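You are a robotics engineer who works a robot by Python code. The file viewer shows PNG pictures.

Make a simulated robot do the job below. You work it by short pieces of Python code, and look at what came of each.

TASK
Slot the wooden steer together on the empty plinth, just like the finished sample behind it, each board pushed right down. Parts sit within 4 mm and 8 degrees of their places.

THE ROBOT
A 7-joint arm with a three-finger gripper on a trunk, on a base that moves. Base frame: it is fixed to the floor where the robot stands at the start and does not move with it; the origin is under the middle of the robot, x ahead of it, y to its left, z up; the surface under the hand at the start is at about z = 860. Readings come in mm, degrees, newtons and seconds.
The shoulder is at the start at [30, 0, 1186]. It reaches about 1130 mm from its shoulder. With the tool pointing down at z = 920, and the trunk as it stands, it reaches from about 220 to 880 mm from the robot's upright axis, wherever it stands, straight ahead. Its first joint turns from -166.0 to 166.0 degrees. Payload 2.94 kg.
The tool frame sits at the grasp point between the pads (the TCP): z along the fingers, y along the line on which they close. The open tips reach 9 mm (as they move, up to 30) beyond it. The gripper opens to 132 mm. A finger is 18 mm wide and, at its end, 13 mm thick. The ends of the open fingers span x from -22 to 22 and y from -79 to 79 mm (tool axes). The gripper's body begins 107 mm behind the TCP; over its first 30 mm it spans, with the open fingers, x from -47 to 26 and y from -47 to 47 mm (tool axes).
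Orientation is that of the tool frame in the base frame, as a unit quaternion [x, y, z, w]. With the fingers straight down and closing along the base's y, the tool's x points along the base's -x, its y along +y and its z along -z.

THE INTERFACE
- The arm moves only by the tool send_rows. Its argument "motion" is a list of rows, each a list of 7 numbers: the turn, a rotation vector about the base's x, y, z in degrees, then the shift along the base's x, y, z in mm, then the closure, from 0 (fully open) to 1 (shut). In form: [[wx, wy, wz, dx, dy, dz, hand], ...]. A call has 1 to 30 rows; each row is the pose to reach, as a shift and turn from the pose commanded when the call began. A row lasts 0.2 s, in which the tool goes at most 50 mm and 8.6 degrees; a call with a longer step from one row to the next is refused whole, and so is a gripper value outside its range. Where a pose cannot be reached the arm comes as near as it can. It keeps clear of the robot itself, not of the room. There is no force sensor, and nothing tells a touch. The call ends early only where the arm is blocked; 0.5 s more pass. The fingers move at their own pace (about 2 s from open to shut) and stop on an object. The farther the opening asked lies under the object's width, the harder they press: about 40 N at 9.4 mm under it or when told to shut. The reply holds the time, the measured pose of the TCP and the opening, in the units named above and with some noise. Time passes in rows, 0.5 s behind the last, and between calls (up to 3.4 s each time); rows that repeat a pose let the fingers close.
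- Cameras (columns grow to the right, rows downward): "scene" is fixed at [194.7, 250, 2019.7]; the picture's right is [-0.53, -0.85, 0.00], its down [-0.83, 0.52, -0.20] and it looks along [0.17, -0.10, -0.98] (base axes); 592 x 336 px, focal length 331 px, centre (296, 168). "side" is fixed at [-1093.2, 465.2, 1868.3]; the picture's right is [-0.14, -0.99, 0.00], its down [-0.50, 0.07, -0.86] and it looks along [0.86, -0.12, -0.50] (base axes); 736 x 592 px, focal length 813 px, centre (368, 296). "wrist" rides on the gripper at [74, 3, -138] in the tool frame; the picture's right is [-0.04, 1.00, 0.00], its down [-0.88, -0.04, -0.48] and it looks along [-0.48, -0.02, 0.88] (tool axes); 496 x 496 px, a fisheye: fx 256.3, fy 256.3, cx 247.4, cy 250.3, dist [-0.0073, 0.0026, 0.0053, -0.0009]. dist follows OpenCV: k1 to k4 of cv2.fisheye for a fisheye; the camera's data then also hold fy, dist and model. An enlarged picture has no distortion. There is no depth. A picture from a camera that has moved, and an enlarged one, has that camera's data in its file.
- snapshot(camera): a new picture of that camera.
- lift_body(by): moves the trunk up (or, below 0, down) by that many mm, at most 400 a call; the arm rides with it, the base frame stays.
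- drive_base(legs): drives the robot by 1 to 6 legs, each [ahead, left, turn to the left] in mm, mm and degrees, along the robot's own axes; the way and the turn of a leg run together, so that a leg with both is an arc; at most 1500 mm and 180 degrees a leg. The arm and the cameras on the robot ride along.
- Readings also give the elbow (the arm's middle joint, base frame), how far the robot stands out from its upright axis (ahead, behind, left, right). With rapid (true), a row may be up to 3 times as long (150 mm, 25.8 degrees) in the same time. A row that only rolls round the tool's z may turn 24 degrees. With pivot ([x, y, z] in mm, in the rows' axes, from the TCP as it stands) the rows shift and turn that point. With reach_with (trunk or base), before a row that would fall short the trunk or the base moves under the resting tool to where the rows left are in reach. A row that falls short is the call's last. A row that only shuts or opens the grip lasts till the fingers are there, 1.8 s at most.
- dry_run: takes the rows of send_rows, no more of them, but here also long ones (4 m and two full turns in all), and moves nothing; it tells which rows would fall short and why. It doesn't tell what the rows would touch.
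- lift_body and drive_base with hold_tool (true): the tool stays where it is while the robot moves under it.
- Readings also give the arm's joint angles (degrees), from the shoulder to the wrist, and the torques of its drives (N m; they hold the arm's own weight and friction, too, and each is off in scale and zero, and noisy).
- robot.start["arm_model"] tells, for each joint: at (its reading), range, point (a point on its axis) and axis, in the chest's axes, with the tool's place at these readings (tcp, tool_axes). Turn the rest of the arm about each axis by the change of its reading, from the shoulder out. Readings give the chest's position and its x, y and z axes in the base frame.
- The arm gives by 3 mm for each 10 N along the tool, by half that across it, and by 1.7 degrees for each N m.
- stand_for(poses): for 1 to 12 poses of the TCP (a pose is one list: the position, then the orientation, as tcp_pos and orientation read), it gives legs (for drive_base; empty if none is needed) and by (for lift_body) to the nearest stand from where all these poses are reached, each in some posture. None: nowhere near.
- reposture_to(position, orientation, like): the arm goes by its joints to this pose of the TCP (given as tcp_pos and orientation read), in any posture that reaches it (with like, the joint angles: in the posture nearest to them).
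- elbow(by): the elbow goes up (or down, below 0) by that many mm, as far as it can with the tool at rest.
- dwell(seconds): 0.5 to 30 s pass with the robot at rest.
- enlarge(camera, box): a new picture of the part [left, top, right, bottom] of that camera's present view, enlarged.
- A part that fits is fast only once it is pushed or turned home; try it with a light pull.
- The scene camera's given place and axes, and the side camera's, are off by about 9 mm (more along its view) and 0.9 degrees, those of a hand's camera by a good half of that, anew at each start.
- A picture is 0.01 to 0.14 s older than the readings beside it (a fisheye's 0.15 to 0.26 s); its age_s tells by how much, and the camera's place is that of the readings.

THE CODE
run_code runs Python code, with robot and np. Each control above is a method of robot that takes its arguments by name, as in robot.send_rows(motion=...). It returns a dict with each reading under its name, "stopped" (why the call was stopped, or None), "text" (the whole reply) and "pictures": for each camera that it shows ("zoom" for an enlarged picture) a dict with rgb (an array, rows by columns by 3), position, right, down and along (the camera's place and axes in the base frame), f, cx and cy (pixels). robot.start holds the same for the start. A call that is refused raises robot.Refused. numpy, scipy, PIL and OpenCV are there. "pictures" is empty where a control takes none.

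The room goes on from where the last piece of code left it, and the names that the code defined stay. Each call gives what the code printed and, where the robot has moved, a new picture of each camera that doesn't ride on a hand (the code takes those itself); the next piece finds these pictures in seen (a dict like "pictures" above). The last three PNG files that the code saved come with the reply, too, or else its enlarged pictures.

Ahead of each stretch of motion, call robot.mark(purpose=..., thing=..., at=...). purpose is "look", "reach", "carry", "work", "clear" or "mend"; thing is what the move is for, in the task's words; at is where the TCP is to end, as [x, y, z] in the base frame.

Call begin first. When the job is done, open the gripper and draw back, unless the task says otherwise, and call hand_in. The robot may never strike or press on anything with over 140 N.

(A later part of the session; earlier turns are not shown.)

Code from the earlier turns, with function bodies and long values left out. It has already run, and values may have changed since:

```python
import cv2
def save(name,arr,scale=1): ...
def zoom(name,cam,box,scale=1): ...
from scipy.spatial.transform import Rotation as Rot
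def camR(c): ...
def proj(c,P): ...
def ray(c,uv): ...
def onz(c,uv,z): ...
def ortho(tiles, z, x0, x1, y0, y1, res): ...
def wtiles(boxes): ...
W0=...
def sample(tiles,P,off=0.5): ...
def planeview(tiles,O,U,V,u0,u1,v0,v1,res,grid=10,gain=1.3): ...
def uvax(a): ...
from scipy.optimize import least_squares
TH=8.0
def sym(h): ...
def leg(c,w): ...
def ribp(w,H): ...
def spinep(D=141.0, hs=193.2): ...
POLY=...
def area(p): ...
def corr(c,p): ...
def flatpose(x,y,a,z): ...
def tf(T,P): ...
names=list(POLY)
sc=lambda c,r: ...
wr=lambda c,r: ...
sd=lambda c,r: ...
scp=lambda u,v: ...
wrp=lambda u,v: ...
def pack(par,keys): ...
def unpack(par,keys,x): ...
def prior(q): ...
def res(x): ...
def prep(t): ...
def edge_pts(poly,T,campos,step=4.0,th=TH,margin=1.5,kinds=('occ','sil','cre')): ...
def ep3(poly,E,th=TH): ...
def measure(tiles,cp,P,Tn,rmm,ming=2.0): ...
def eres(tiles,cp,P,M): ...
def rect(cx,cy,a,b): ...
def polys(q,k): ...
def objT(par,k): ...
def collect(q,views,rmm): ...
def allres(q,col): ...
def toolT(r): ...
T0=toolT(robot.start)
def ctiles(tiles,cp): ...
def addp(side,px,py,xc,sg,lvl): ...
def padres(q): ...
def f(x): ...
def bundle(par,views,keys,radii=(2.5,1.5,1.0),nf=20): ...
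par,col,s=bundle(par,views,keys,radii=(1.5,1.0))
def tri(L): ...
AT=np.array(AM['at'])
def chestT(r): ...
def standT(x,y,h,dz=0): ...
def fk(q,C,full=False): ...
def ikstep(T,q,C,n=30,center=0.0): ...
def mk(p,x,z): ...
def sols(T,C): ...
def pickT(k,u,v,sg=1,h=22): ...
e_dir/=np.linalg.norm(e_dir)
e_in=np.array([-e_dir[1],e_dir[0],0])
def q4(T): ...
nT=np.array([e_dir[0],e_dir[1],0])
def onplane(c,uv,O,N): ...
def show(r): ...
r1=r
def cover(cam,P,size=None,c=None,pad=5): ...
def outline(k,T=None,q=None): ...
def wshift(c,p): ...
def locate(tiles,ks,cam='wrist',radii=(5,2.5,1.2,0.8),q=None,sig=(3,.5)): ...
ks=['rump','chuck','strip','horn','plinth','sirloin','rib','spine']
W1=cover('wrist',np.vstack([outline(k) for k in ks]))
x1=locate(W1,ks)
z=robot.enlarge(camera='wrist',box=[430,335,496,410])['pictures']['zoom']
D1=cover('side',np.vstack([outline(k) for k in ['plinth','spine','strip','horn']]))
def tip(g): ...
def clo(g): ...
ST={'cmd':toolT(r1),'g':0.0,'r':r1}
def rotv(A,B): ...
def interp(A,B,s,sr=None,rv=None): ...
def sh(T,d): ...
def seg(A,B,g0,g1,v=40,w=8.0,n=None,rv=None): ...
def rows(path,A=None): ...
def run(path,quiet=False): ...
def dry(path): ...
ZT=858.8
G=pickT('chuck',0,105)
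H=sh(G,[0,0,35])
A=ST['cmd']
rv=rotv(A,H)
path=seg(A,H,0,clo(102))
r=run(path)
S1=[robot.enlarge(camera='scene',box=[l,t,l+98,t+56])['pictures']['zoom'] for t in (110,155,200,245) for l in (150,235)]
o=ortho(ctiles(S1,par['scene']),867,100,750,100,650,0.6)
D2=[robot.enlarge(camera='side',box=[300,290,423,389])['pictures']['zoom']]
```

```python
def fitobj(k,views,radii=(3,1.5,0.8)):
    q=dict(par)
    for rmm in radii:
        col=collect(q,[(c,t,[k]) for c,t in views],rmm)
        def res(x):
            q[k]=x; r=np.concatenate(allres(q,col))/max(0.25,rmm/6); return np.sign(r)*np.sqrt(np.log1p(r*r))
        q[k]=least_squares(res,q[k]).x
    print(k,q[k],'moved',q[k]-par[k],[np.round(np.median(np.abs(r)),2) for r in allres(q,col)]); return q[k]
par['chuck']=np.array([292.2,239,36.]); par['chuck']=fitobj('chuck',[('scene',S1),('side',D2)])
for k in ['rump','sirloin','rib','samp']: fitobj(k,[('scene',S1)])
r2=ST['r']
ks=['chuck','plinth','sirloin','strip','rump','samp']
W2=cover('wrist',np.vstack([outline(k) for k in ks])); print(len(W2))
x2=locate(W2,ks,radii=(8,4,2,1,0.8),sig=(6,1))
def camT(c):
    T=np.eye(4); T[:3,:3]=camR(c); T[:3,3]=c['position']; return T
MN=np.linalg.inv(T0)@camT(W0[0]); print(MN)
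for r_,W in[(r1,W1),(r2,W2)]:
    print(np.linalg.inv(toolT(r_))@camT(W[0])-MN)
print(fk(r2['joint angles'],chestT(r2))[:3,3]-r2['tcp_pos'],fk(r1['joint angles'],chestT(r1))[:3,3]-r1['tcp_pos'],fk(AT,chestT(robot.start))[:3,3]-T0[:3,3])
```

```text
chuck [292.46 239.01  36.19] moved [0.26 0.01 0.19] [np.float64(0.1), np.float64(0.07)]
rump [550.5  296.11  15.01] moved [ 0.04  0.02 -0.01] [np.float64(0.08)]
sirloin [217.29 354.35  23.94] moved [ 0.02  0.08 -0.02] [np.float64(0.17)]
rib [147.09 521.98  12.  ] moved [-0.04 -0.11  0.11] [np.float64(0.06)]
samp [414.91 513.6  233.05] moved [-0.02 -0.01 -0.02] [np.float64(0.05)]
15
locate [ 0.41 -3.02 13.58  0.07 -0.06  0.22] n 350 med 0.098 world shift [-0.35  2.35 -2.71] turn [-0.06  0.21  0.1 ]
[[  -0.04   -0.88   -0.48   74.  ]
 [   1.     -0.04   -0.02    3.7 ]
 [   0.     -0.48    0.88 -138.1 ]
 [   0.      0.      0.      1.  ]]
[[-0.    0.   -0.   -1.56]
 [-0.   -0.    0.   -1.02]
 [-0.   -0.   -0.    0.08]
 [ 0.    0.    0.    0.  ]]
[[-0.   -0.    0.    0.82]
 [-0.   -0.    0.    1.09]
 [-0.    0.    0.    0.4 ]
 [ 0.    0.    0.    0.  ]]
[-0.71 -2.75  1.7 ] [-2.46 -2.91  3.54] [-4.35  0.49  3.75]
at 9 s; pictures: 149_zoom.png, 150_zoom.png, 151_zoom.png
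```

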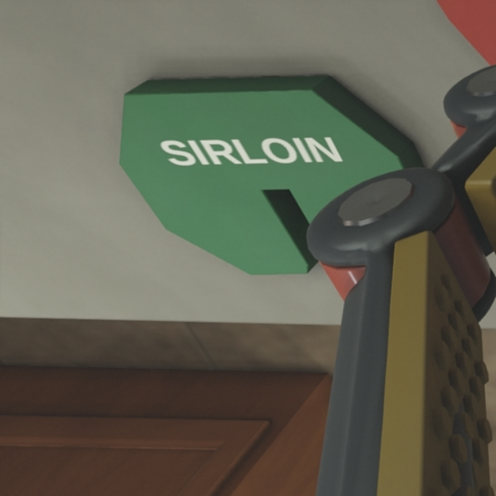

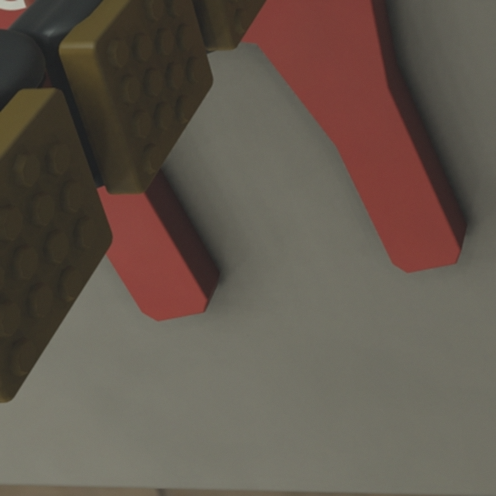

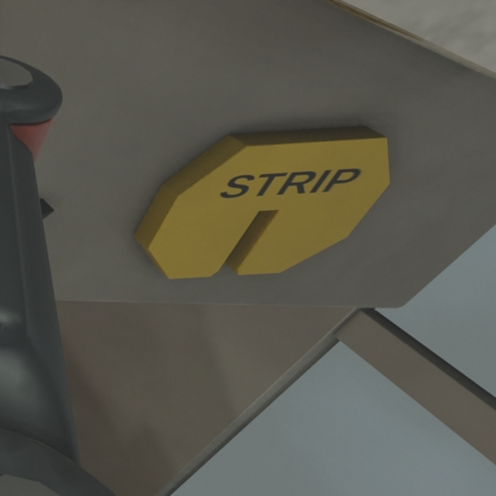

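```python
XM=np.linalg.inv(T0)@camT(corr(W0[0],par['wrist'])); print(XM)
def truetool(tiles,x): return camT(corr(tiles[0],x))@np.linalg.inv(XM)
def dpose(A,B): return np.r_[B[:3,3]-A[:3,3],np.degrees(rotv(A,B))]
TT1=truetool(W1,x1); TT2=truetool(W2,x2)
print('v1 true-read',dpose(toolT(r1),TT1)); print('v2 true-read',dpose(toolT(r2),TT2),'true-cmd',dpose(ST['cmd'],TT2))
def attool(tiles,T=np.eye(4)):
    """tiles with the camera placed by the calibrated mount on tool pose T"""
    C=T@XM; out=[]
    for t in tiles:
        d=dict(t); d['position']=C[:3,3].copy(); d['right'],d['down'],d['along']=C[:3,:3].T; out.append(d)
    return out
F2=wtiles([[110,215,193,298],[80,255,163,338],[305,190,388,273],[305,235,388,318]])
Fc=attool(F2); g=102.1/2
a=planeview(Fc,[0,g+.6,0],[1,0,0],[0,0,-1],-35,35,-35,40,0.12,grid=5,gain=2); b=planeview(Fc,[0,-g-.6,0],[1,0,0],[0,0,-1],-35,35,-35,40,0.12,grid=5,gain=2)
save('a.png',np.hstack([a,b])); print(tip(102.1))
save('b.png',planeview(ctiles(D2,par['side']),tf(TT2,[-9,0,0]),TT2[:3,1],-TT2[:3,2],-90,90,-45,60,0.2,grid=10,gain=1.6))
```

```text
[[  -0.05   -0.88   -0.47   69.48]
 [   1.     -0.04   -0.02    6.24]
 [  -0.     -0.47    0.88 -127.41]
 [   0.      0.      0.      1.  ]]
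v1 true-read [ 0.11 -1.83  0.32  0.1   0.01  0.07]
v2 true-read [ 0.57  1.32 -2.88 -0.18  0.13 -0.03] true-cmd [-1.75 -0.97  1.28 -0.43  0.19  0.07]
21.825067633993363
at 9 s; pictures: a.png, b.png
```

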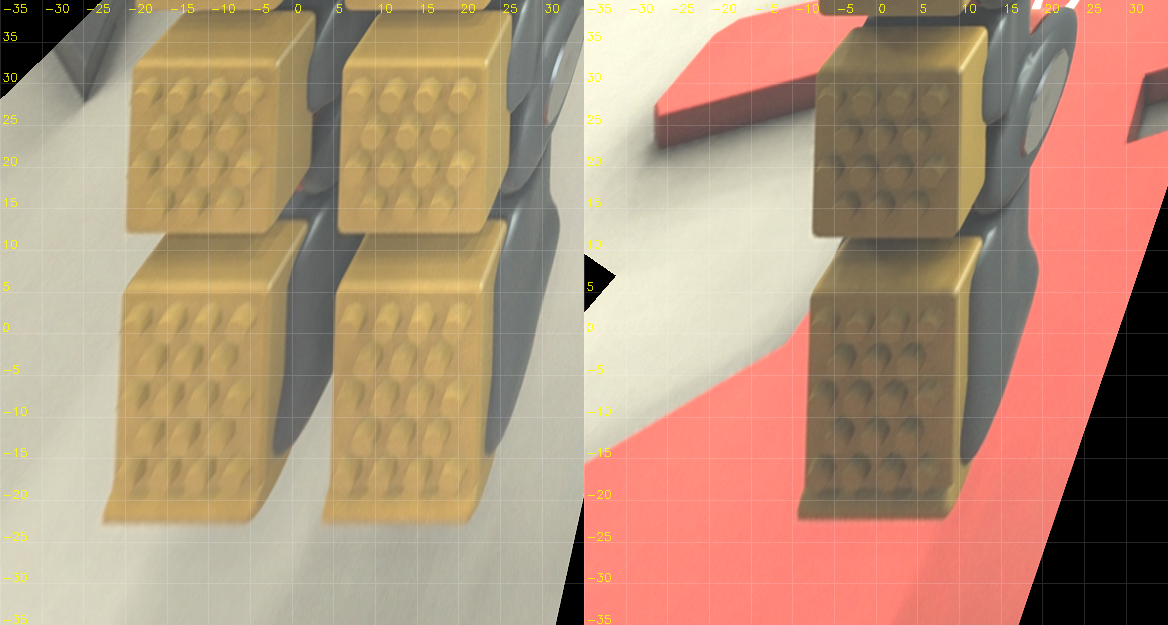

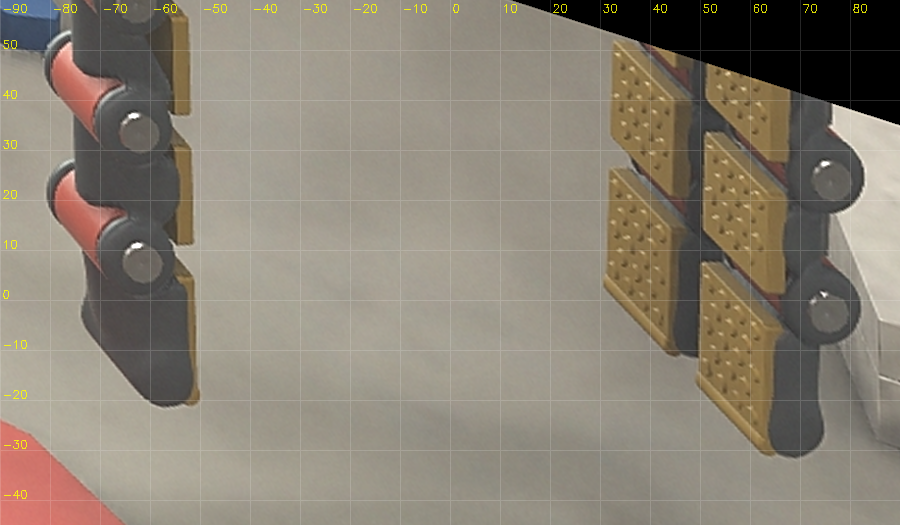

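```python
ST['cmd']=TT2.copy(); ZT=float(par['zt'][0])
G=pickT('chuck',0,105); G[2,3]=ZT+tip(84.6)+0.6
H=sh(G,[0,0,13])
robot.mark(purpose='reach',thing='CHUCK board',at=list(map(float,G[:3,3])))
path=seg(ST['cmd'],H,ST['g'],clo(96),v=30)
r=run(path)
def look(ks,radii=(5,2.5,1.2,0.8),anchor=False):
    W=cover('wrist',np.vstack([outline(k) for k in ks])); x=locate(W,ks,radii=radii,sig=(6,1)); T=truetool(W,x)
    print('true',T[:3,3],'true-cmd',dpose(ST['cmd'],T))
    if anchor: ST['cmd']=T.copy()
    return W,T
W3,TT3=look(['chuck'])
W3b,TT3b=look(['chuck','plinth','sirloin','samp'])
save('a.png',robot.snapshot(camera='wrist')['pictures']['wrist']['rgb'],1.6)
```

```text
stopped: None | t 9.9 tcp [376.7, 300.3, 899.5] q [0.951, 0.31, 0.004, -0.001] gap 95.8 
   joints [-8.8, 25.5, 29.8, 88.8, -0.1, 35.3, -163.7] tau [0.96, -23.5, -14.62, -6.96, -0.15, 0.0, 0.03] base [-5.4, -188.2, 43.5] chest [1.0, -178.8, 1185.3]
   err [-0.49 -0.71  1.25] rot [ 0.25 -0.4  -0.08]
locate [ 6.03  0.16 11.44  0.37  0.    0.73] n 105 med 0.058 world shift [ 0.84 -3.4   0.7 ] turn [-0.18 -0.21 -0.33]
true [377.7  298.05 899.82] true-cmd [ 0.5  -2.95  1.57 -0.06 -0.58 -0.47]
locate [ 5.77 -1.82 11.91 -0.2   0.09  0.78] n 176 med 0.116 world shift [ 1.96 -2.34 -0.64] turn [-0.57  0.21 -0.33]
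true [377.87 298.24 899.16] true-cmd [ 0.68 -2.77  0.91 -0.46 -0.16 -0.47]
at 10 s; pictures: scene, side, a.png
```

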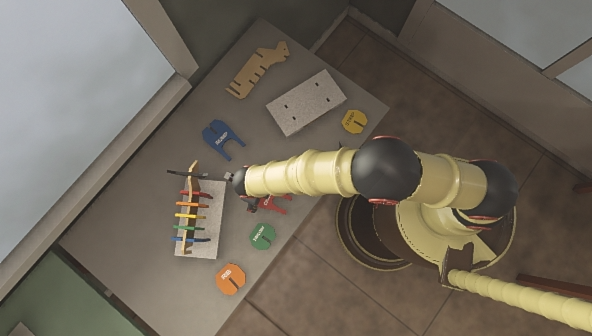

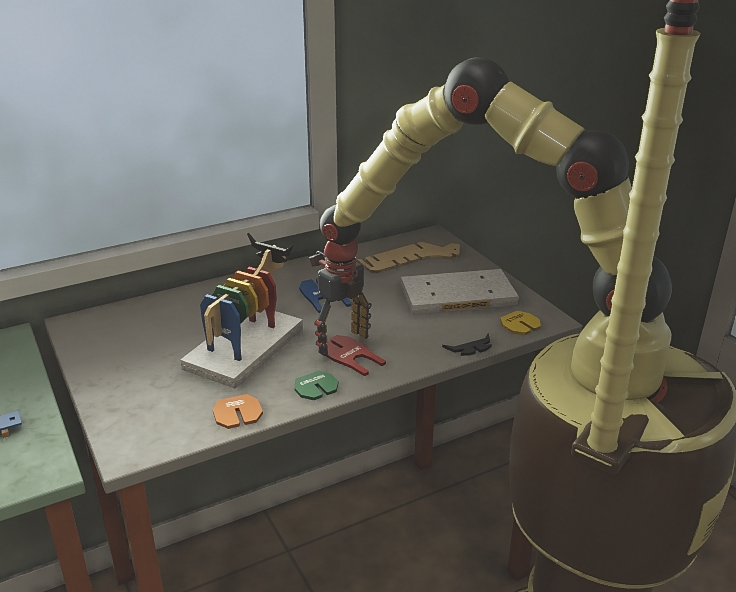

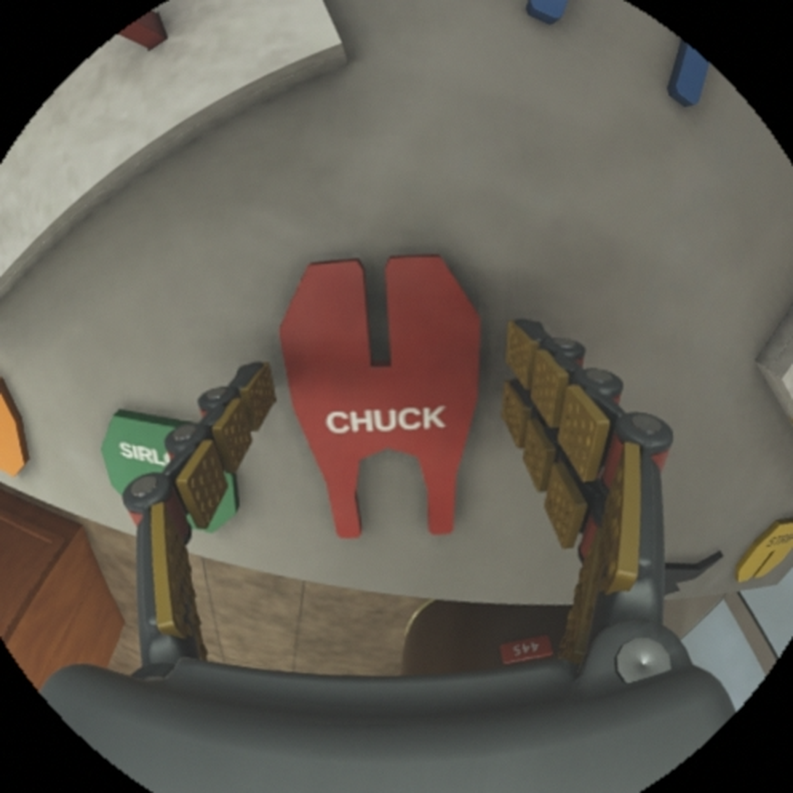

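```python
ST['cmd']=TT3b.copy()
path=seg(ST['cmd'],G,ST['g'],ST['g'],n=2)+[(G,ST['g']),(G,clo(73))]+[(G,clo(73))]*2
r=run(path)
def inhand(k,T0_,radii=(3,1.5,0.8),W=None,kinds=('occ','cre'),mask=None,sig=None,draw=None):
    """pose of board k in the tool frame, from the hand camera"""
    po=POLY[k]*par['scale'][0]
    if W is None:
        c=robot.snapshot(camera='wrist')['pictures']['wrist']; Tw=camT(corr(c,par['wrist']))@np.linalg.inv(XM)
        W=cover('wrist',outline(k,Tw@T0_),c=c)
    Wt=attool(W); T,r=fitpose([(Wt,np.zeros(6))],po,T0_,radii,kinds,mask,sig)
    if draw: overlay(Wt,[(po,T)],draw)
    return T,W
def d6(T,x):
    E=np.eye(4); E[:3,:3]=Rot.from_rotvec(np.radians(x[3:])).as_matrix(); E[:3,3]=x[:3]; return T@E
def fitpose(vs,po,T,radii=(3,1.5,0.8),kinds=('occ','cre'),mask=None,sig=None,verbose=True):
    cen=np.eye(4); cen[:2,3]=po.mean(0); Tin=T.copy(); x=np.zeros(6); sig=np.array(sig if sig is not None else [5,5,5,3,3,3],float)
    P6=lambda x:d6(Tin@cen,x)@np.linalg.inv(cen)
    for rmm in radii:
        T=P6(x); col=[]
        for tiles,cp in vs:
            if not len(tiles): continue
            E=edge_pts(po,T,corr(tiles[0],cp)['position'],step=2.5,kinds=kinds); P,Tn=ep3(po,E)
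            if mask is not None: m=mask(P,tiles[0]); P=P[m]; Tn=Tn[m]
            M=measure(tiles,cp,tf(T,P),Tn@T[:3,:3].T,rmm)
            if len(M): col.append((tiles,cp,P,M))
        def rr(x): return [eres(t,cp,tf(P6(x),P),M) for t,cp,P,M in col]
        def res(x):
            r=np.concatenate(rr(x))/max(0.2,rmm/6); return np.r_[np.sign(r)*np.sqrt(np.log1p(r*r))*.6,x/sig]
        s=least_squares(res,x); x=s.x
    if verbose: print('fit d',x,'sd',np.sqrt(np.diag(np.linalg.inv(s.jac.T@s.jac))),[(len(a),round(float(np.median(np.abs(a))),2)) for a in rr(x)])
    return P6(x),rr(x)
def overlay(tiles,objs,name,center=None,span=None,size=900,gain=1.4):
    """virtual pinhole picture from the tiles with the model outlines drawn in"""
    pos=tiles[0]['position']; allp=np.vstack([tf(T,np.c_[po,np.zeros(len(po))]) for po,T in objs])
    center=(allp.min(0)+allp.max(0))/2 if center is None else np.asarray(center,float); z=center-pos; dist=np.linalg.norm(z); z=z/dist
    x=tiles[0]['right']-z*(tiles[0]['right']@z); x/=np.linalg.norm(x); y=np.cross(z,x)
    if span is None: q=(allp-pos)@np.c_[x,y,z]; span=2.2*dist*np.abs(q[:,:2]/q[:,2:]).max()
    f=size*dist/span; c={'position':pos,'right':x,'down':y,'along':z,'f':f,'cx':size/2,'cy':size/2}
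    u,v=np.meshgrid(np.arange(size)+.5,np.arange(size)+.5); P=pos+ray(c,np.stack([u,v],-1))*dist
    im=np.ascontiguousarray((sample(tiles,P)*gain).clip(0,255).astype(np.uint8))
    for o in objs:
        po,T=o[:2]; cl=(pos-T[:3,3])@T[:3,2]; th=0 if len(po)==4 else TH
        uv=proj(c,tf(T,np.c_[po,np.full(len(po),np.sign(cl)*th/2)]))-.5
        cv2.polylines(im,[np.round(uv*16).astype(np.int32)],True,(0,255,255),1,cv2.LINE_AA,4)
    if name: save(name,im)
    return im
B0=np.linalg.inv(G)@objT(par,'chuck')
BH,W4=inhand('chuck',B0,draw='a.png'); print(BH)
W4b,TT4=look(['plinth','sirloin','samp','strip','rump'])
```

```text
stopped: None | t 12.4 tcp [376.4, 302.9, 886.3] q [0.95, 0.313, 0.002, -0.005] gap 83.9 
   joints [-8.8, 26.7, 30.3, 88.2, 0.7, 34.1, -164.8] tau [0.33, -23.01, -14.14, -6.47, -0.21, -0.37, 0.07] base [-5.4, -188.2, 43.5] chest [-0.6, -179.7, 1184.6]
   err [-0.79  1.89  1.05] rot [ 0.62 -0.04  0.28]
fit d [ 0.04 -0.94 -1.47 -0.68 -0.28  0.25] sd [0.03 0.1  0.12 0.15 0.23 0.05] [(173, 0.06)]
[[   0.      1.      0.01 -105.93]
 [   1.     -0.     -0.      0.34]
 [  -0.      0.01   -1.     23.4 ]
 [   0.      0.      0.      1.  ]]
locate [ 2.02 -0.49 13.11  0.15 -0.01  0.24] n 161 med 0.08 world shift [-1.57 -0.18 -1.07] turn [-0.1   0.11  0.11]
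true [375.81 303.3  886.22] true-cmd [-1.39  2.29  0.98  0.48 -0.05  0.36]
at 12 s; pictures: scene, side, a.png
```

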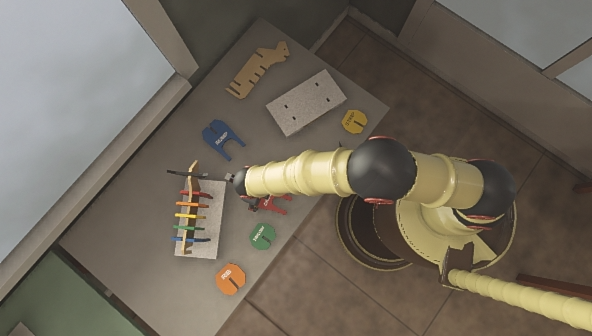

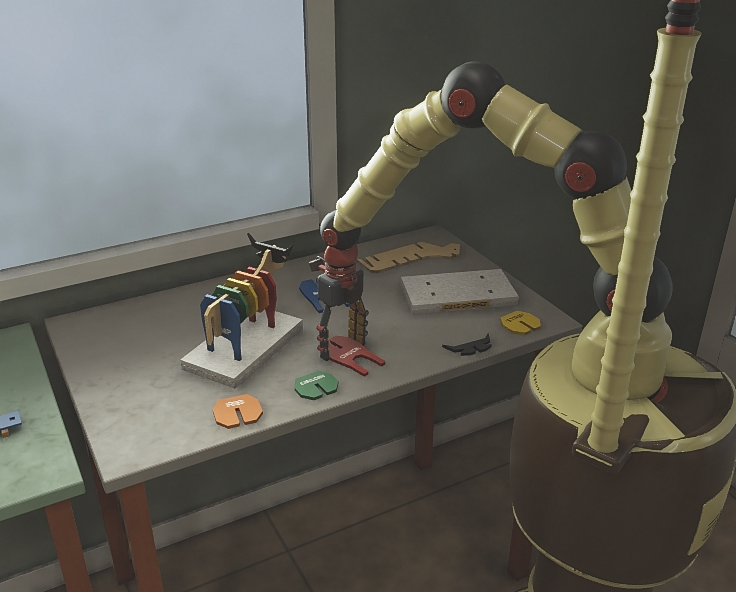

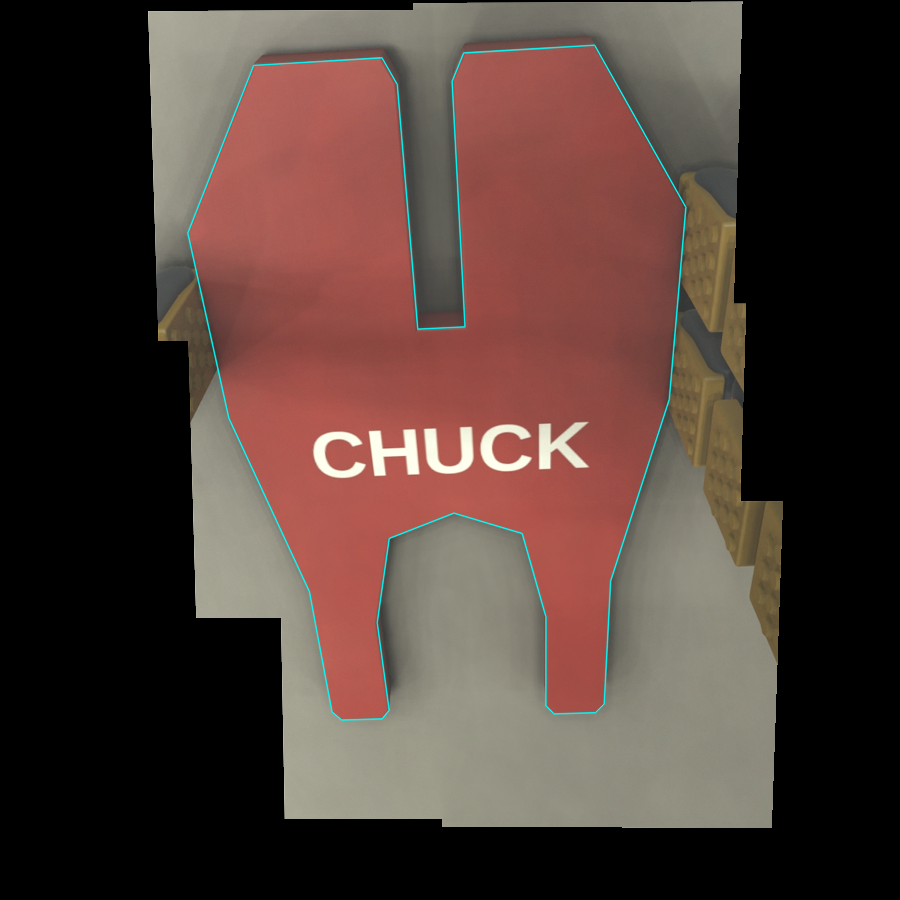

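```python
from scipy.spatial import cKDTree
def fill(po,step=8):
    from matplotlib.path import Path
    g=np.stack(np.meshgrid(np.arange(po[:,0].min(),po[:,0].max(),step),np.arange(po[:,1].min(),po[:,1].max(),step)),-1).reshape(-1,2)
    return g[Path(po).contains_points(g)]
def fill(po,step=8):
    g=np.stack(np.meshgrid(np.arange(po[:,0].min(),po[:,0].max(),step),np.arange(po[:,1].min(),po[:,1].max(),step)),-1).reshape(-1,2)
    c=po.astype(np.float32); m=np.array([cv2.pointPolygonTest(c,(float(a),float(b)),False)>=0 for a,b in g])
    e=np.vstack([po[i]+(po[(i+1)%len(po)]-po[i])*np.linspace(0,1,int(np.linalg.norm(po[(i+1)%len(po)]-po[i])/4)+2)[:,None] for i in range(len(po))])
    p=np.vstack([g[m],e]); return np.c_[p,np.zeros(len(p))]
FILL={k:fill(p) for k,p in POLY.items()}
HD=14.0
def home(k,Tpl=None,flip=False):
    """board pose in the finished steer; board z (the face seen when lying) toward the tail, for the spine toward the robot"""
    Tpl=objT(par,'plinth') if Tpl is None else Tpl; L=np.eye(4)
    if k=='spine': L[:3,:3]=np.c_[[1,0,0],[0,0,1],[0,-1,0]]; L[:3,3]=[70,0,68-HD]
    else:
        L[:3,:3]=np.c_[[0,1,0],[0,0,1],[1,0,0]] if not flip else np.c_[[0,-1,0],[0,0,1],[-1,0,0]]
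        s,h={'rump':(70,0),'chuck':(-70,0),'sirloin':(35,80),'strip':(0,76),'rib':(-35,70),'horn':(-122,150)}[k]; L[:3,3]=[s,0,h-HD]
    return Tpl@L
def envpts(placed=(),skip=()):
    Ts=objT(par,'samp'); E={'sample':np.vstack([tf(home(k,Ts),FILL[k]) for k in names]+[tf(Ts,fill(rect(0,0,130,70)))]),'plinth':tf(objT(par,'plinth'),fill(rect(0,0,130,70),5))}
    for k in placed: E[k+'*']=np.vstack([tf(home(k),FILL[k]+[0,0,z]) for z in(-4,4)])
    return {k:cKDTree(v) for k,v in E.items() if k not in skip}
def box(x0,x1,y0,y1,z0,z1,st=9):
    g=np.stack(np.meshgrid(*[np.linspace(a,b,max(2,int((b-a)/st)+1)) for a,b in((x0,x1),(y0,y1),(z0,z1))]),-1).reshape(-1,3); return g
def handpts(gap):
    t=tip(gap); h=gap/2; P=[box(-26,26,-47,47,-175,-107,12),box(-47,-26,-20,20,-160,-120,12),box(55,95,-16,22,-180,-135,12),box(26,60,-8,8,-175,-155)]
    for sg,w in((1,22),(-1,9)):
        P.append(box(-w,w,h,h+13,t-22,t,5)*[1,sg,1]); P.append(box(-w,w,h,h+19,t-92,t-22)*[1,sg,1])
        for s in np.linspace(0,1,6): P.append((box(-w,w,-9,9,0,1)+[0,(h+10)*(1-s)+30*s,(t-85)*(1-s)-114*s])*[1,sg,1])
    return np.vstack(P)
def ontable(P):
    d=P-np.array([400.4,-264.1,0]); return (d@e_dir>0)&(d@e_in>0)&(d@e_in<1100)
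def clear(Ts,gaps,env,held=None,qs=None,C=None):
    out={}
    def upd(n,d,i):
        if n not in out or d<out[n][0]: out[n]=(round(float(d),1),i)
    for i,T in enumerate(Ts):
        sets={'hand':(tf(T,handpts(gaps if np.isscalar(gaps) else gaps[i])),0),'wrist':(tf(T,[[0,0,-z] for z in(195,)]),40),'wrist2':(tf(T,[[0,0,-z] for z in(235,268)]),56)}
        if held: sets['held']=(tf(T@held[1],FILL[held[0]]),4)
        if qs is not None:
            F,p,a=fk(qs[i],C,True); sets['fore']=(p[3]+(p[5]-p[3])*np.linspace(0,1,10)[:,None],62)
        for n,(P,rad) in sets.items():
            for e,tr in env.items(): upd(n+'-'+e,tr.query(P)[0].min()-rad,i)
            m=ontable(P)
            if m.any(): upd(n+'-table',P[m,2].min()-ZT-rad,i)
            upd(n+'-wall',(np.where((P[:,1]>270)&(P[:,2]<1040),866,895)-P@nT).min()-rad,i)
    print({k:v for k,v in out.items() if v[0]<70})
def yawed(T,deg):
    T=T.copy(); T[:3,:3]=Rot.from_euler('z',deg,degrees=True).as_matrix()@T[:3,:3]; return T
ST['cmd']=TT4.copy(); C=chestT(ST['r'])
L1=sh(ST['cmd'],[0,-4,25]); L2=yawed(ST['cmd'],-14); L2[:3,3]=[420,190,1060]
path=seg(ST['cmd'],L1,ST['g'],ST['g'],n=1)+seg(L1,L2,ST['g'],ST['g'])
PRE=sh(home('chuck')@np.linalg.inv(BH),[0,0,HD+60])
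qa,e=ikstep(L2,ST['r']['joint angles'],C); qb,e2=ikstep(PRE,[51,25,75,48,-96,-94,-149],C); print(qa,e,qb,e2,PRE[:3,3])
env=envpts(); clear([p[0] for p in path],84,env,('chuck',BH))
qs=[qa+(qb-qa)*s for s in np.linspace(0,1,21)]; Ts=[fk(q,C) for q in qs]; clear(Ts,84,env,('chuck',BH),qs,C)
print(np.array([T[:3,3] for T in Ts[::2]]))
```

```text
[   2.43    8.98   24.77   97.42    0.43   48.32 -161.73] 1.2667718782670988e-05 [  50.72   16.82   74.27   52.4   -96.43  -95.73 -143.52] 9.06560929595974e-06 [ 574.02   34.66 1050.09]
{'hand-sample': (42.2, 0), 'hand-table': (26.0, 0), 'held-table': (23.7, 0)}
{'held-plinth': (54.9, 19)}
[[ 420.    190.   1060.  ]
 [ 524.27  179.02 1044.65]
 [ 614.43  168.01 1042.25]
 [ 685.26  159.01 1047.73]
 [ 733.43  152.36 1055.9 ]
 [ 757.48  146.74 1062.57]
 [ 757.64  139.52 1065.23]
 [ 735.66  127.44 1063.37]
 [ 694.67  107.35 1058.38]
 [ 639.     76.82 1052.91]
 [ 574.02   34.66 1050.09]]
at 12 s; pictures: none, as the robot has not moved
```

```python
robot.mark(purpose='carry',thing='CHUCK board',at=list(map(float,(home('chuck')@np.linalg.inv(BH))[:3,3])))
dry(path)
r=run(path)
def repost(T,like):
    r=robot.reposture_to(position=list(map(float,T[:3,3])),orientation=list(map(float,q4(T))),like=list(map(float,like))); ST['cmd']=T.copy(); ST['r']=r; show(r)
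    print('   err',dpose(T,toolT(r))); return r
if not r['stopped'] and r['finger_gap']>80:
    r=repost(PRE,qb)
save('a.png',robot.snapshot(camera='wrist')['pictures']['wrist']['rgb'],1.6)
```

```text
dry: every row is in reach
stopped: None | t 14.1 tcp [423.6, 188.0, 1061.0] q [0.98, 0.197, 0.002, -0.008] gap 83.9 
   joints [2.8, 8.4, 25.0, 97.7, 0.9, 48.1, -162.5] tau [-0.06, -19.25, -14.77, -8.68, -0.17, 0.03, 0.06] base [-5.4, -188.2, 43.5] chest [0.1, -181.8, 1184.9]
   err [ 3.6 -2.   1. ] rot [0.49 0.11 0.18]
Traceback (most recent call last):
  File "code28", line 8, in <module>
    r=repost(PRE,qb)
  File "code28", line 5, in repost
    r=robot.reposture_to(position=list(map(float,T[:3,3])),orientation=list(map(float,q4(T))),like=list(map(float,like))); ST['cmd']=T.copy(); ST['r']=r; show(r)
Refused: it found no way there; nothing moved
at 14 s; pictures: scene, side
```

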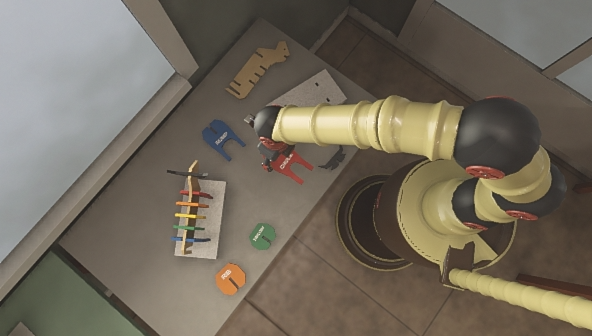

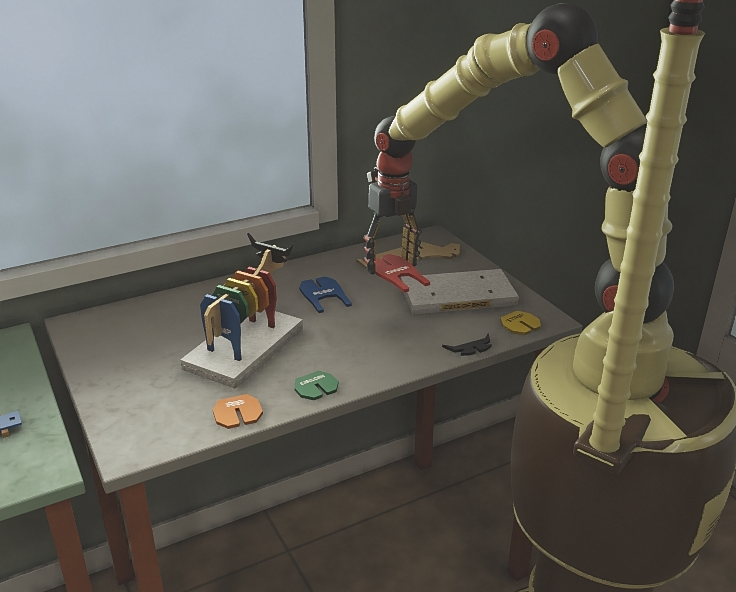

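```python
def wristpath(qa,qb,Ta,Tb,C,f5,f6,f7,fp=lambda s:s,bulge=np.zeros(3),N=120):
    """wrist joints and forearm pitch follow given curves, the TCP goes nearly straight"""
    Ts=[];qs=[];q=np.array(qa,float); Fa=fk(qa,C)[:3,3]; Fb=fk(qb,C)[:3,3]
    for s in np.linspace(0,1,N+1):
        q[4]=qa[4]+(qb[4]-qa[4])*f5(s); q[5]=qa[5]+(qb[5]-qa[5])*f6(s); q[6]=qa[6]+(qb[6]-qa[6])*f7(s)
        p=Fa+(Fb-Fa)*fp(s)+bulge*np.sin(np.pi*s); pit=np.sum(qa[1:4])*(1-s)+np.sum(qb[1:4])*s
        for it in range(8):
            F,pp_,a=fk(q,C,True); J=np.vstack([np.cross(a[:4],F[:3,3]-pp_[:4]).T*np.pi/180,[0,1,1,1]]); e=np.r_[p-F[:3,3],pit-q[1:4].sum()]
            q[:4]+=np.clip(np.linalg.solve(J.T@J+1e-3*np.eye(4),J.T@e),-6,6)
        Ts.append(fk(q,C)); qs.append(q.copy())
    da=dpose(Ts[0],Ta); db=dpose(Ts[-1],Tb)
    for i,s in enumerate(np.linspace(0,1,N+1)):
        d=da*(1-s)+db*s; Ts[i][:3,3]+=d[:3]; Ts[i][:3,:3]=Rot.from_rotvec(np.radians(d[3:])).as_matrix()@Ts[i][:3,:3]
    return Ts,qs
def resample(Ts,g0,g1=None,v=42,w=7.5,fg=lambda s:s):
    g1=g0 if g1 is None else g1
    c=np.r_[0,np.cumsum([max(np.linalg.norm(b[:3,3]-a[:3,3])/v,np.degrees(np.linalg.norm(rotv(a,b)))/w) for a,b in zip(Ts[:-1],Ts[1:])])]
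    n=max(1,int(np.ceil(c[-1]))); out=[]
    for j in range(1,n+1):
        x=np.interp(c[-1]*j/n,c,np.arange(len(c))); i=min(int(x),len(Ts)-2); out.append((interp(Ts[i],Ts[i+1],x-i),g0+(g1-g0)*fg(j/n)))
    return out
def ss(a,b): return lambda s:(lambda t:t*t*(3-2*t))(float(np.clip((s-a)/(b-a),0,1)))
def lin(a,b): return lambda s:float(np.clip((s-a)/(b-a),0,1))
def track(path,q,C,center=2):
    qs=[]; A=ST['cmd']
    for T,g in path:
        for s in(.25,.5,.75,1): q,e=ikstep(interp(A,T,s),q,C,3,center)
        A=T; qs.append(q)
    return qs
C=chestT(ST['r']); qa=np.array(ST['r']['joint angles']); qa[4]=0
PRE=sh(home('chuck')@np.linalg.inv(BH),[0,0,HD+25]); qb,_=ikstep(PRE,qb,C)
Ts,qs=wristpath(qa,qb,ST['cmd'],PRE,C,ss(0.42,1),lin(0,.85),ss(.3,1),bulge=np.array([70,20,25.]))
path=resample(Ts,ST['g']); print(len(path)); print(np.round(np.array(qs[::12])))
clear(Ts[::4],84,env,('chuck',BH),qs[::4],C)
print(np.round(np.array(track(path,qa,C))[::2]))
dry(path)
```

```text
22
[[   3.    8.   25.   98.    0.   48. -162.]
 [   6.   -3.   36.   99.    0.   31. -162.]
 [   9.  -15.   53.   96.    0.   14. -162.]
 [  11.  -27.   71.   92.    0.   -3. -162.]
 [  13.  -38.   91.   85.    0.  -19. -162.]
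 [  17.  -47.  110.   75.   -5.  -36. -159.]
 [  25.  -46.  125.   61.  -22.  -53. -156.]
 [  36.  -27.  126.   42.  -46.  -70. -152.]
 [  45.   -1.  109.   35.  -70.  -87. -149.]
 [  48.   17.   84.   43.  -89.  -95. -147.]
 [  51.   21.   75.   50.  -97.  -95. -146.]]
{'wrist2-plinth': (56.7, 25), 'held-plinth': (21.0, 30), 'held-table': (46.9, 30), 'fore-plinth': (54.3, 24)}
[[   4.    6.   27.  100.    0.   40. -161.]
 [   6.    0.   30.  106.   -1.   22. -160.]
 [   9.   -5.   37.  109.  -13.    3. -149.]
 [  11.  -43.   94.   78.  -35.    2. -126.]
 [  13.  -84.   95.   82.  -53.    1. -108.]
 [  16.  -84.   95.   74.  -50.   -3. -113.]
 [  24.  -17.   92.   82.  -17.  -68. -163.]
 [  33.   -3.   86.   78.  -36.  -82. -166.]
 [  41.    6.   83.   70.  -57.  -87. -165.]
 [  46.   15.   79.   59.  -75.  -93. -159.]
 [  48.   20.   76.   52.  -89.  -95. -150.]]
dry: every row is in reach
at 14 s; pictures: scene, side
```

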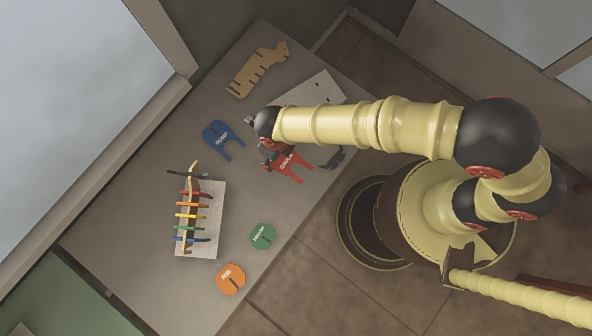

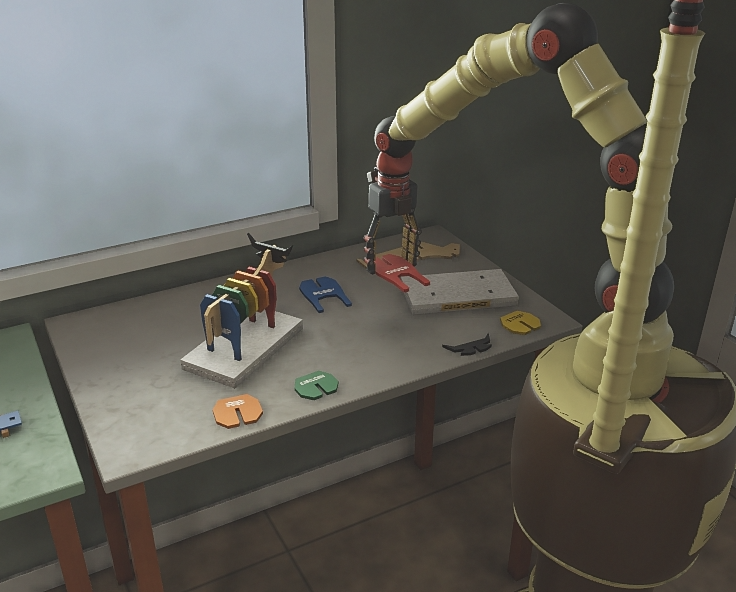

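```python
def jsim(qa,qb,C,n=21):
    qs=[np.array(qa)+(np.array(qb)-qa)*s for s in np.linspace(0,1,n)]; Ts=[fk(q,C) for q in qs]; P=np.array([T[:3,3] for T in Ts])
    d=P[-1]-P[0]; t=np.clip((P-P[0])@d/(d@d),0,1); dev=np.linalg.norm(P-P[0]-t[:,None]*d,axis=1).max()
    return qs,Ts,dev,min(P[0,2],P[-1,2])-P[:,2].min()
qa=np.array(ST['r']['joint angles'])
for yaw in(0,-15,-30,-40):
    for dx in(0,40,80):
        T=sh(yawed(PRE,yaw),[dx,dx*.5,35]); q,e=ikstep(T,qb,C); qs,Ts,dev,sink=jsim(qa,q,C); print(yaw,dx,np.round(q),round(e,1),round(dev),round(sink))
```

```text
0 0 [  51.   17.   74.   52.  -96.  -96. -144.] 0.0 215 5
0 40 [  48.   23.   70.   47.  -94.  -94. -140.] 0.0 199 4
0 80 [  46.   29.   66.   42.  -92.  -93. -137.] 0.0 185 2
-15 0 [  51.    6.   81.   62.  -84.  -87. -149.] 0.0 169 14
-15 40 [  48.   12.   78.   57.  -82.  -86. -146.] 0.0 150 13
-15 80 [  46.   18.   74.   52.  -80.  -84. -143.] 0.0 135 10
-30 0 [  48.   -5.   87.   72.  -68.  -80. -155.] 0.0 126 26
-30 40 [  46.    1.   84.   66.  -66.  -78. -153.] 0.0 109 25
-30 80 [  43.    7.   81.   60.  -64.  -76. -151.] 0.0 93 23
-40 0 [  45.  -11.   90.   78.  -55.  -77. -160.] 0.0 103 34
-40 40 [  42.   -5.   88.   71.  -53.  -74. -159.] 0.0 87 33
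-40 80 [  40.    1.   85.   65.  -51.  -71. -157.] 0.0 73 31
at 14 s; pictures: none, as the robot has not moved
```

```python
MID=sh(yawed(PRE,-15),[5,0,40]); qm,e=ikstep(MID,qb,C); qs,Ts,dev,sink=jsim(qa,qm,C); print(dev,sink); clear(Ts,84,env,('chuck',BH),qs,C)
r=repost(MID,qm)
PRE=sh(home('chuck')@np.linalg.inv(BH),[0,0,HD+12])
path=seg(ST['cmd'],PRE,ST['g'],ST['g'],v=20,w=5)
if not r['stopped'] and r['finger_gap']>80: r=run(path)
save('a.png',robot.snapshot(camera='wrist')['pictures']['wrist']['rgb'],1.6)
```

```text
167.20594209555316 17.58628793859816
{'held-plinth': (54.1, 17)}
Traceback (most recent call last):
  File "code31", line 2, in <module>
    r=repost(MID,qm)
  File "code28", line 5, in repost
    r=robot.reposture_to(position=list(map(float,T[:3,3])),orientation=list(map(float,q4(T))),like=list(map(float,like))); ST['cmd']=T.copy(); ST['r']=r; show(r)
Refused: it found no way there; nothing moved
at 14 s; pictures: scene, side
```

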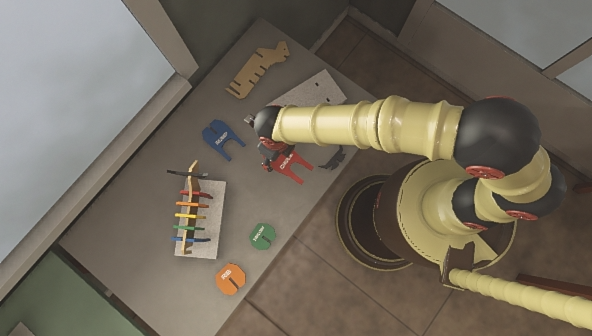

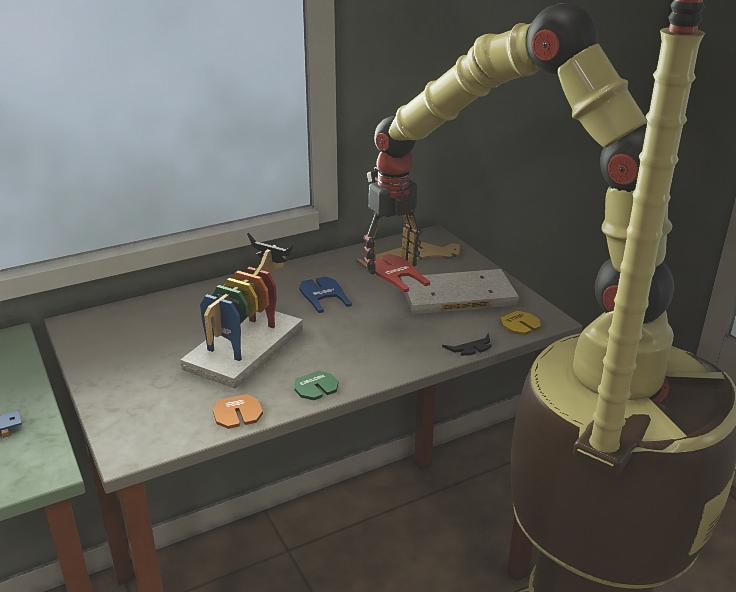

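```python
def wpath(qa,qb,Ta,Tb,C,f5,f6,f7,fw=lambda s:s,bulge=np.zeros(3),N=100):
    """wrist joints follow given curves; the wrist centre goes straight (plus a bulge)"""
    Ts=[];qs=[];q=np.array(qa,float); Wa=fk(qa,C,True)[1][5]; Wb=fk(qb,C,True)[1][5]
    for s in np.linspace(0,1,N+1):
        q[4]=qa[4]+(qb[4]-qa[4])*f5(s); q[5]=qa[5]+(qb[5]-qa[5])*f6(s); q[6]=qa[6]+(qb[6]-qa[6])*f7(s)
        p=Wa+(Wb-Wa)*fw(s)+bulge*np.sin(np.pi*s); j3=qa[2]*(1-s)+qb[2]*s
        for it in range(5):
            F,pp_,a=fk(q,C,True); J=np.vstack([np.cross(a[:4],pp_[5]-pp_[:4]).T*np.pi/180,[0,0,1,0]]); e=np.r_[p-pp_[5],j3-q[2]]
            q[:4]+=np.clip(np.linalg.solve(J.T@J+1e-3*np.eye(4),J.T@e),-6,6)
        Ts.append(fk(q,C)); qs.append(q.copy())
    da=dpose(Ts[0],Ta); db=dpose(Ts[-1],Tb)
    for i,s in enumerate(np.linspace(0,1,N+1)):
        d=da*(1-s)+db*s; Ts[i][:3,3]+=d[:3]; Ts[i][:3,:3]=Rot.from_rotvec(np.radians(d[3:])).as_matrix()@Ts[i][:3,:3]
    return Ts,qs
PRE=sh(home('chuck')@np.linalg.inv(BH),[0,0,HD+12]); qb,_=ikstep(PRE,qb,C); qa=np.array(ST['r']['joint angles']); qa[4]=0
Ts,qs=wpath(qa,qb,ST['cmd'],PRE,C,ss(0.38,1),lin(0,.95),ss(.3,1),bulge=np.array([-45,0,25.]))
path=resample(Ts,ST['g']); print(len(path)); print(np.c_[np.round(np.array(qs[::10])),np.array([T[:3,3] for T in Ts[::10]])])
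clear(Ts[::4],84,env,('chuck',BH),qs[::4],C)
for pe in(0,-1,1,-2,2,-4,4):
    p2=[]
    for i,(T,g) in enumerate(path):
        a=pe*np.sin(np.pi*min(1,(i+1)/14)); T2=T.copy(); ax=np.array([0.75,0.66,0]); T2[:3,:3]=Rot.from_rotvec(ax*np.radians(a)).as_matrix()@T[:3,:3]; p2.append((T2,g))
    print(pe,end=' '); dry(p2)
```

```text
21
[[   3.      8.     25.     98.      0.     48.   -162.    420.    190.   1060.  ]
 [   7.      5.     30.    100.      0.     33.   -162.    464.28  179.15 1040.68]
 [  11.      3.     35.    101.      0.     18.   -162.    513.1   161.28 1031.  ]
 [  15.      1.     40.    101.      0.      3.   -162.    565.57  134.01 1030.13]
 [  21.      0.     45.    100.     -0.    -12.   -162.    619.81   96.08 1037.11]
 [  26.      1.     50.     97.     -9.    -27.   -159.    665.9    65.47 1050.38]
 [  32.      3.     55.     92.    -28.    -42.   -156.    686.56   67.   1061.83]
 [  37.      6.     60.     85.    -51.    -57.   -153.    668.47   89.03 1059.97]
 [  42.     11.     65.     76.    -73.    -73.   -150.    618.92   98.17 1044.9 ]
 [  47.     16.     70.     64.    -90.    -88.   -147.    570.04   75.95 1030.18]
 [  51.     23.     75.     49.    -97.    -95.   -147.    574.02   34.66 1002.09]]
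{'hand-plinth': (68.7, 25), 'held-plinth': (8.0, 25), 'held-table': (33.9, 25)}
0 dry: every row is in reach
-1 dry: every row is in reach
1 dry: every row is in reach
-2 dry: would fall short: row 8, 9, 10, 11, 12, 13, 14, 15, 16, 17 (row 8: joint 3 at its end (1 is at the shoulder); short by 23.0 mm and 5.0 degrees; another posture of the arm reaches the last pose; with reach_with the robot looks for a place from which the rows are in reach)
2 dry: every row is in reach
-4 dry: would fall short: row 8, 9, 10, 11, 12, 13, 14, 15, 16, 17, 18, 19, 20, 21 (row 8: joint 3 at its end (1 is at the shoulder); short by 29.0 mm and 6.0 degrees; another posture of the arm reaches the last pose; with reach_with the robot looks for a place from which the rows are in reach)
4 dry: would fall short: row 7, 8, 9, 10, 11 (row 7: joint 3, 7 at its end (1 is at the shoulder); short by 11.0 mm and 2.0 degrees; another posture of the arm reaches the last pose; with reach_with the robot looks for a place from which the rows are in reach)
at 14 s; pictures: scene, side
```

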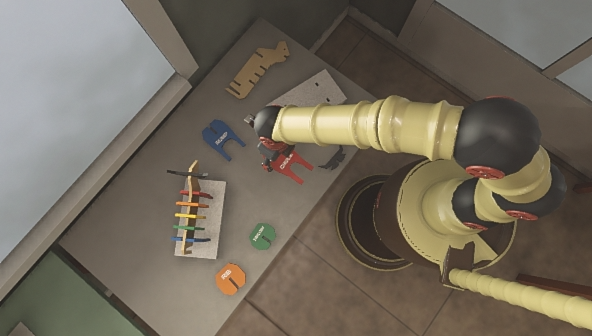

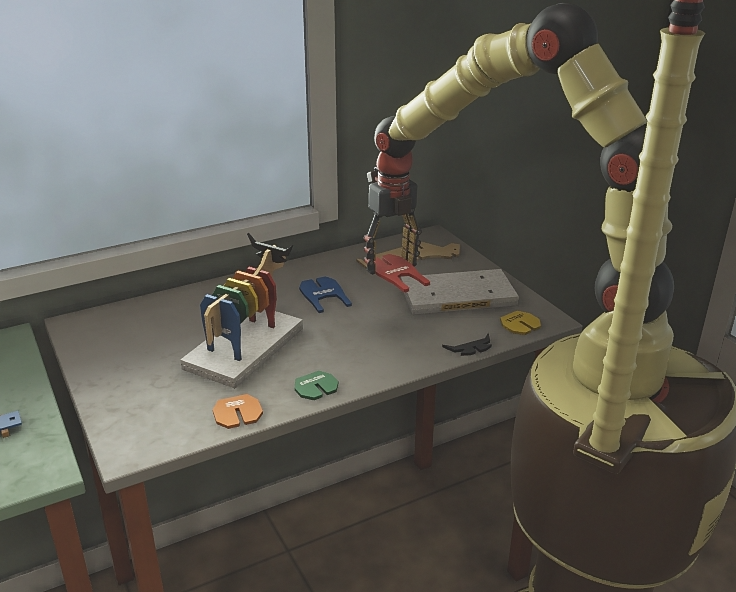

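```python
def perturb(path,pe,ax,n=14):
    out=[]
    for i,(T,g) in enumerate(path):
        a=pe*np.sin(np.pi*min(1,(i+1)/n)); T2=T.copy(); T2[:3,:3]=Rot.from_rotvec(np.asarray(ax)*np.radians(a)).as_matrix()@T[:3,:3]; out.append((T2,g))
    return out
PRE=sh(home('chuck')@np.linalg.inv(BH),[0,0,HD+20]); qb,_=ikstep(PRE,qb,C)
Ts,qs=wpath(qa,qb,ST['cmd'],PRE,C,ss(0.38,1),lin(0,.95),ss(.3,1),bulge=np.array([-40,0,35.]))
path=perturb(resample(Ts,ST['g']),0.5,[0.75,0.66,0])
t=robot.dry_run(motion=rows(path))['text']; print(t)
if t.startswith('every'):
    r=run(path)
save('a.png',robot.snapshot(camera='wrist')['pictures']['wrist']['rgb'],1.6)
```

```text
every row is in reach
stopped: None | t 20.5 tcp [577.6, 36.7, 1009.1] q [-0.49, -0.503, -0.495, 0.512] gap 83.9 
   joints [50.3, 30.8, 53.8, 68.3, -97.3, -94.6, -153.2] tau [0.19, -24.11, -14.34, -5.48, 0.83, -2.89, -0.12] base [-5.4, -188.2, 43.5] chest [1.8, -183.7, 1185.1]
   err [ 3.58  2.04 -0.99] rot [ 0.12 -0.02  0.33]
at 20 s; pictures: scene, side, a.png
```

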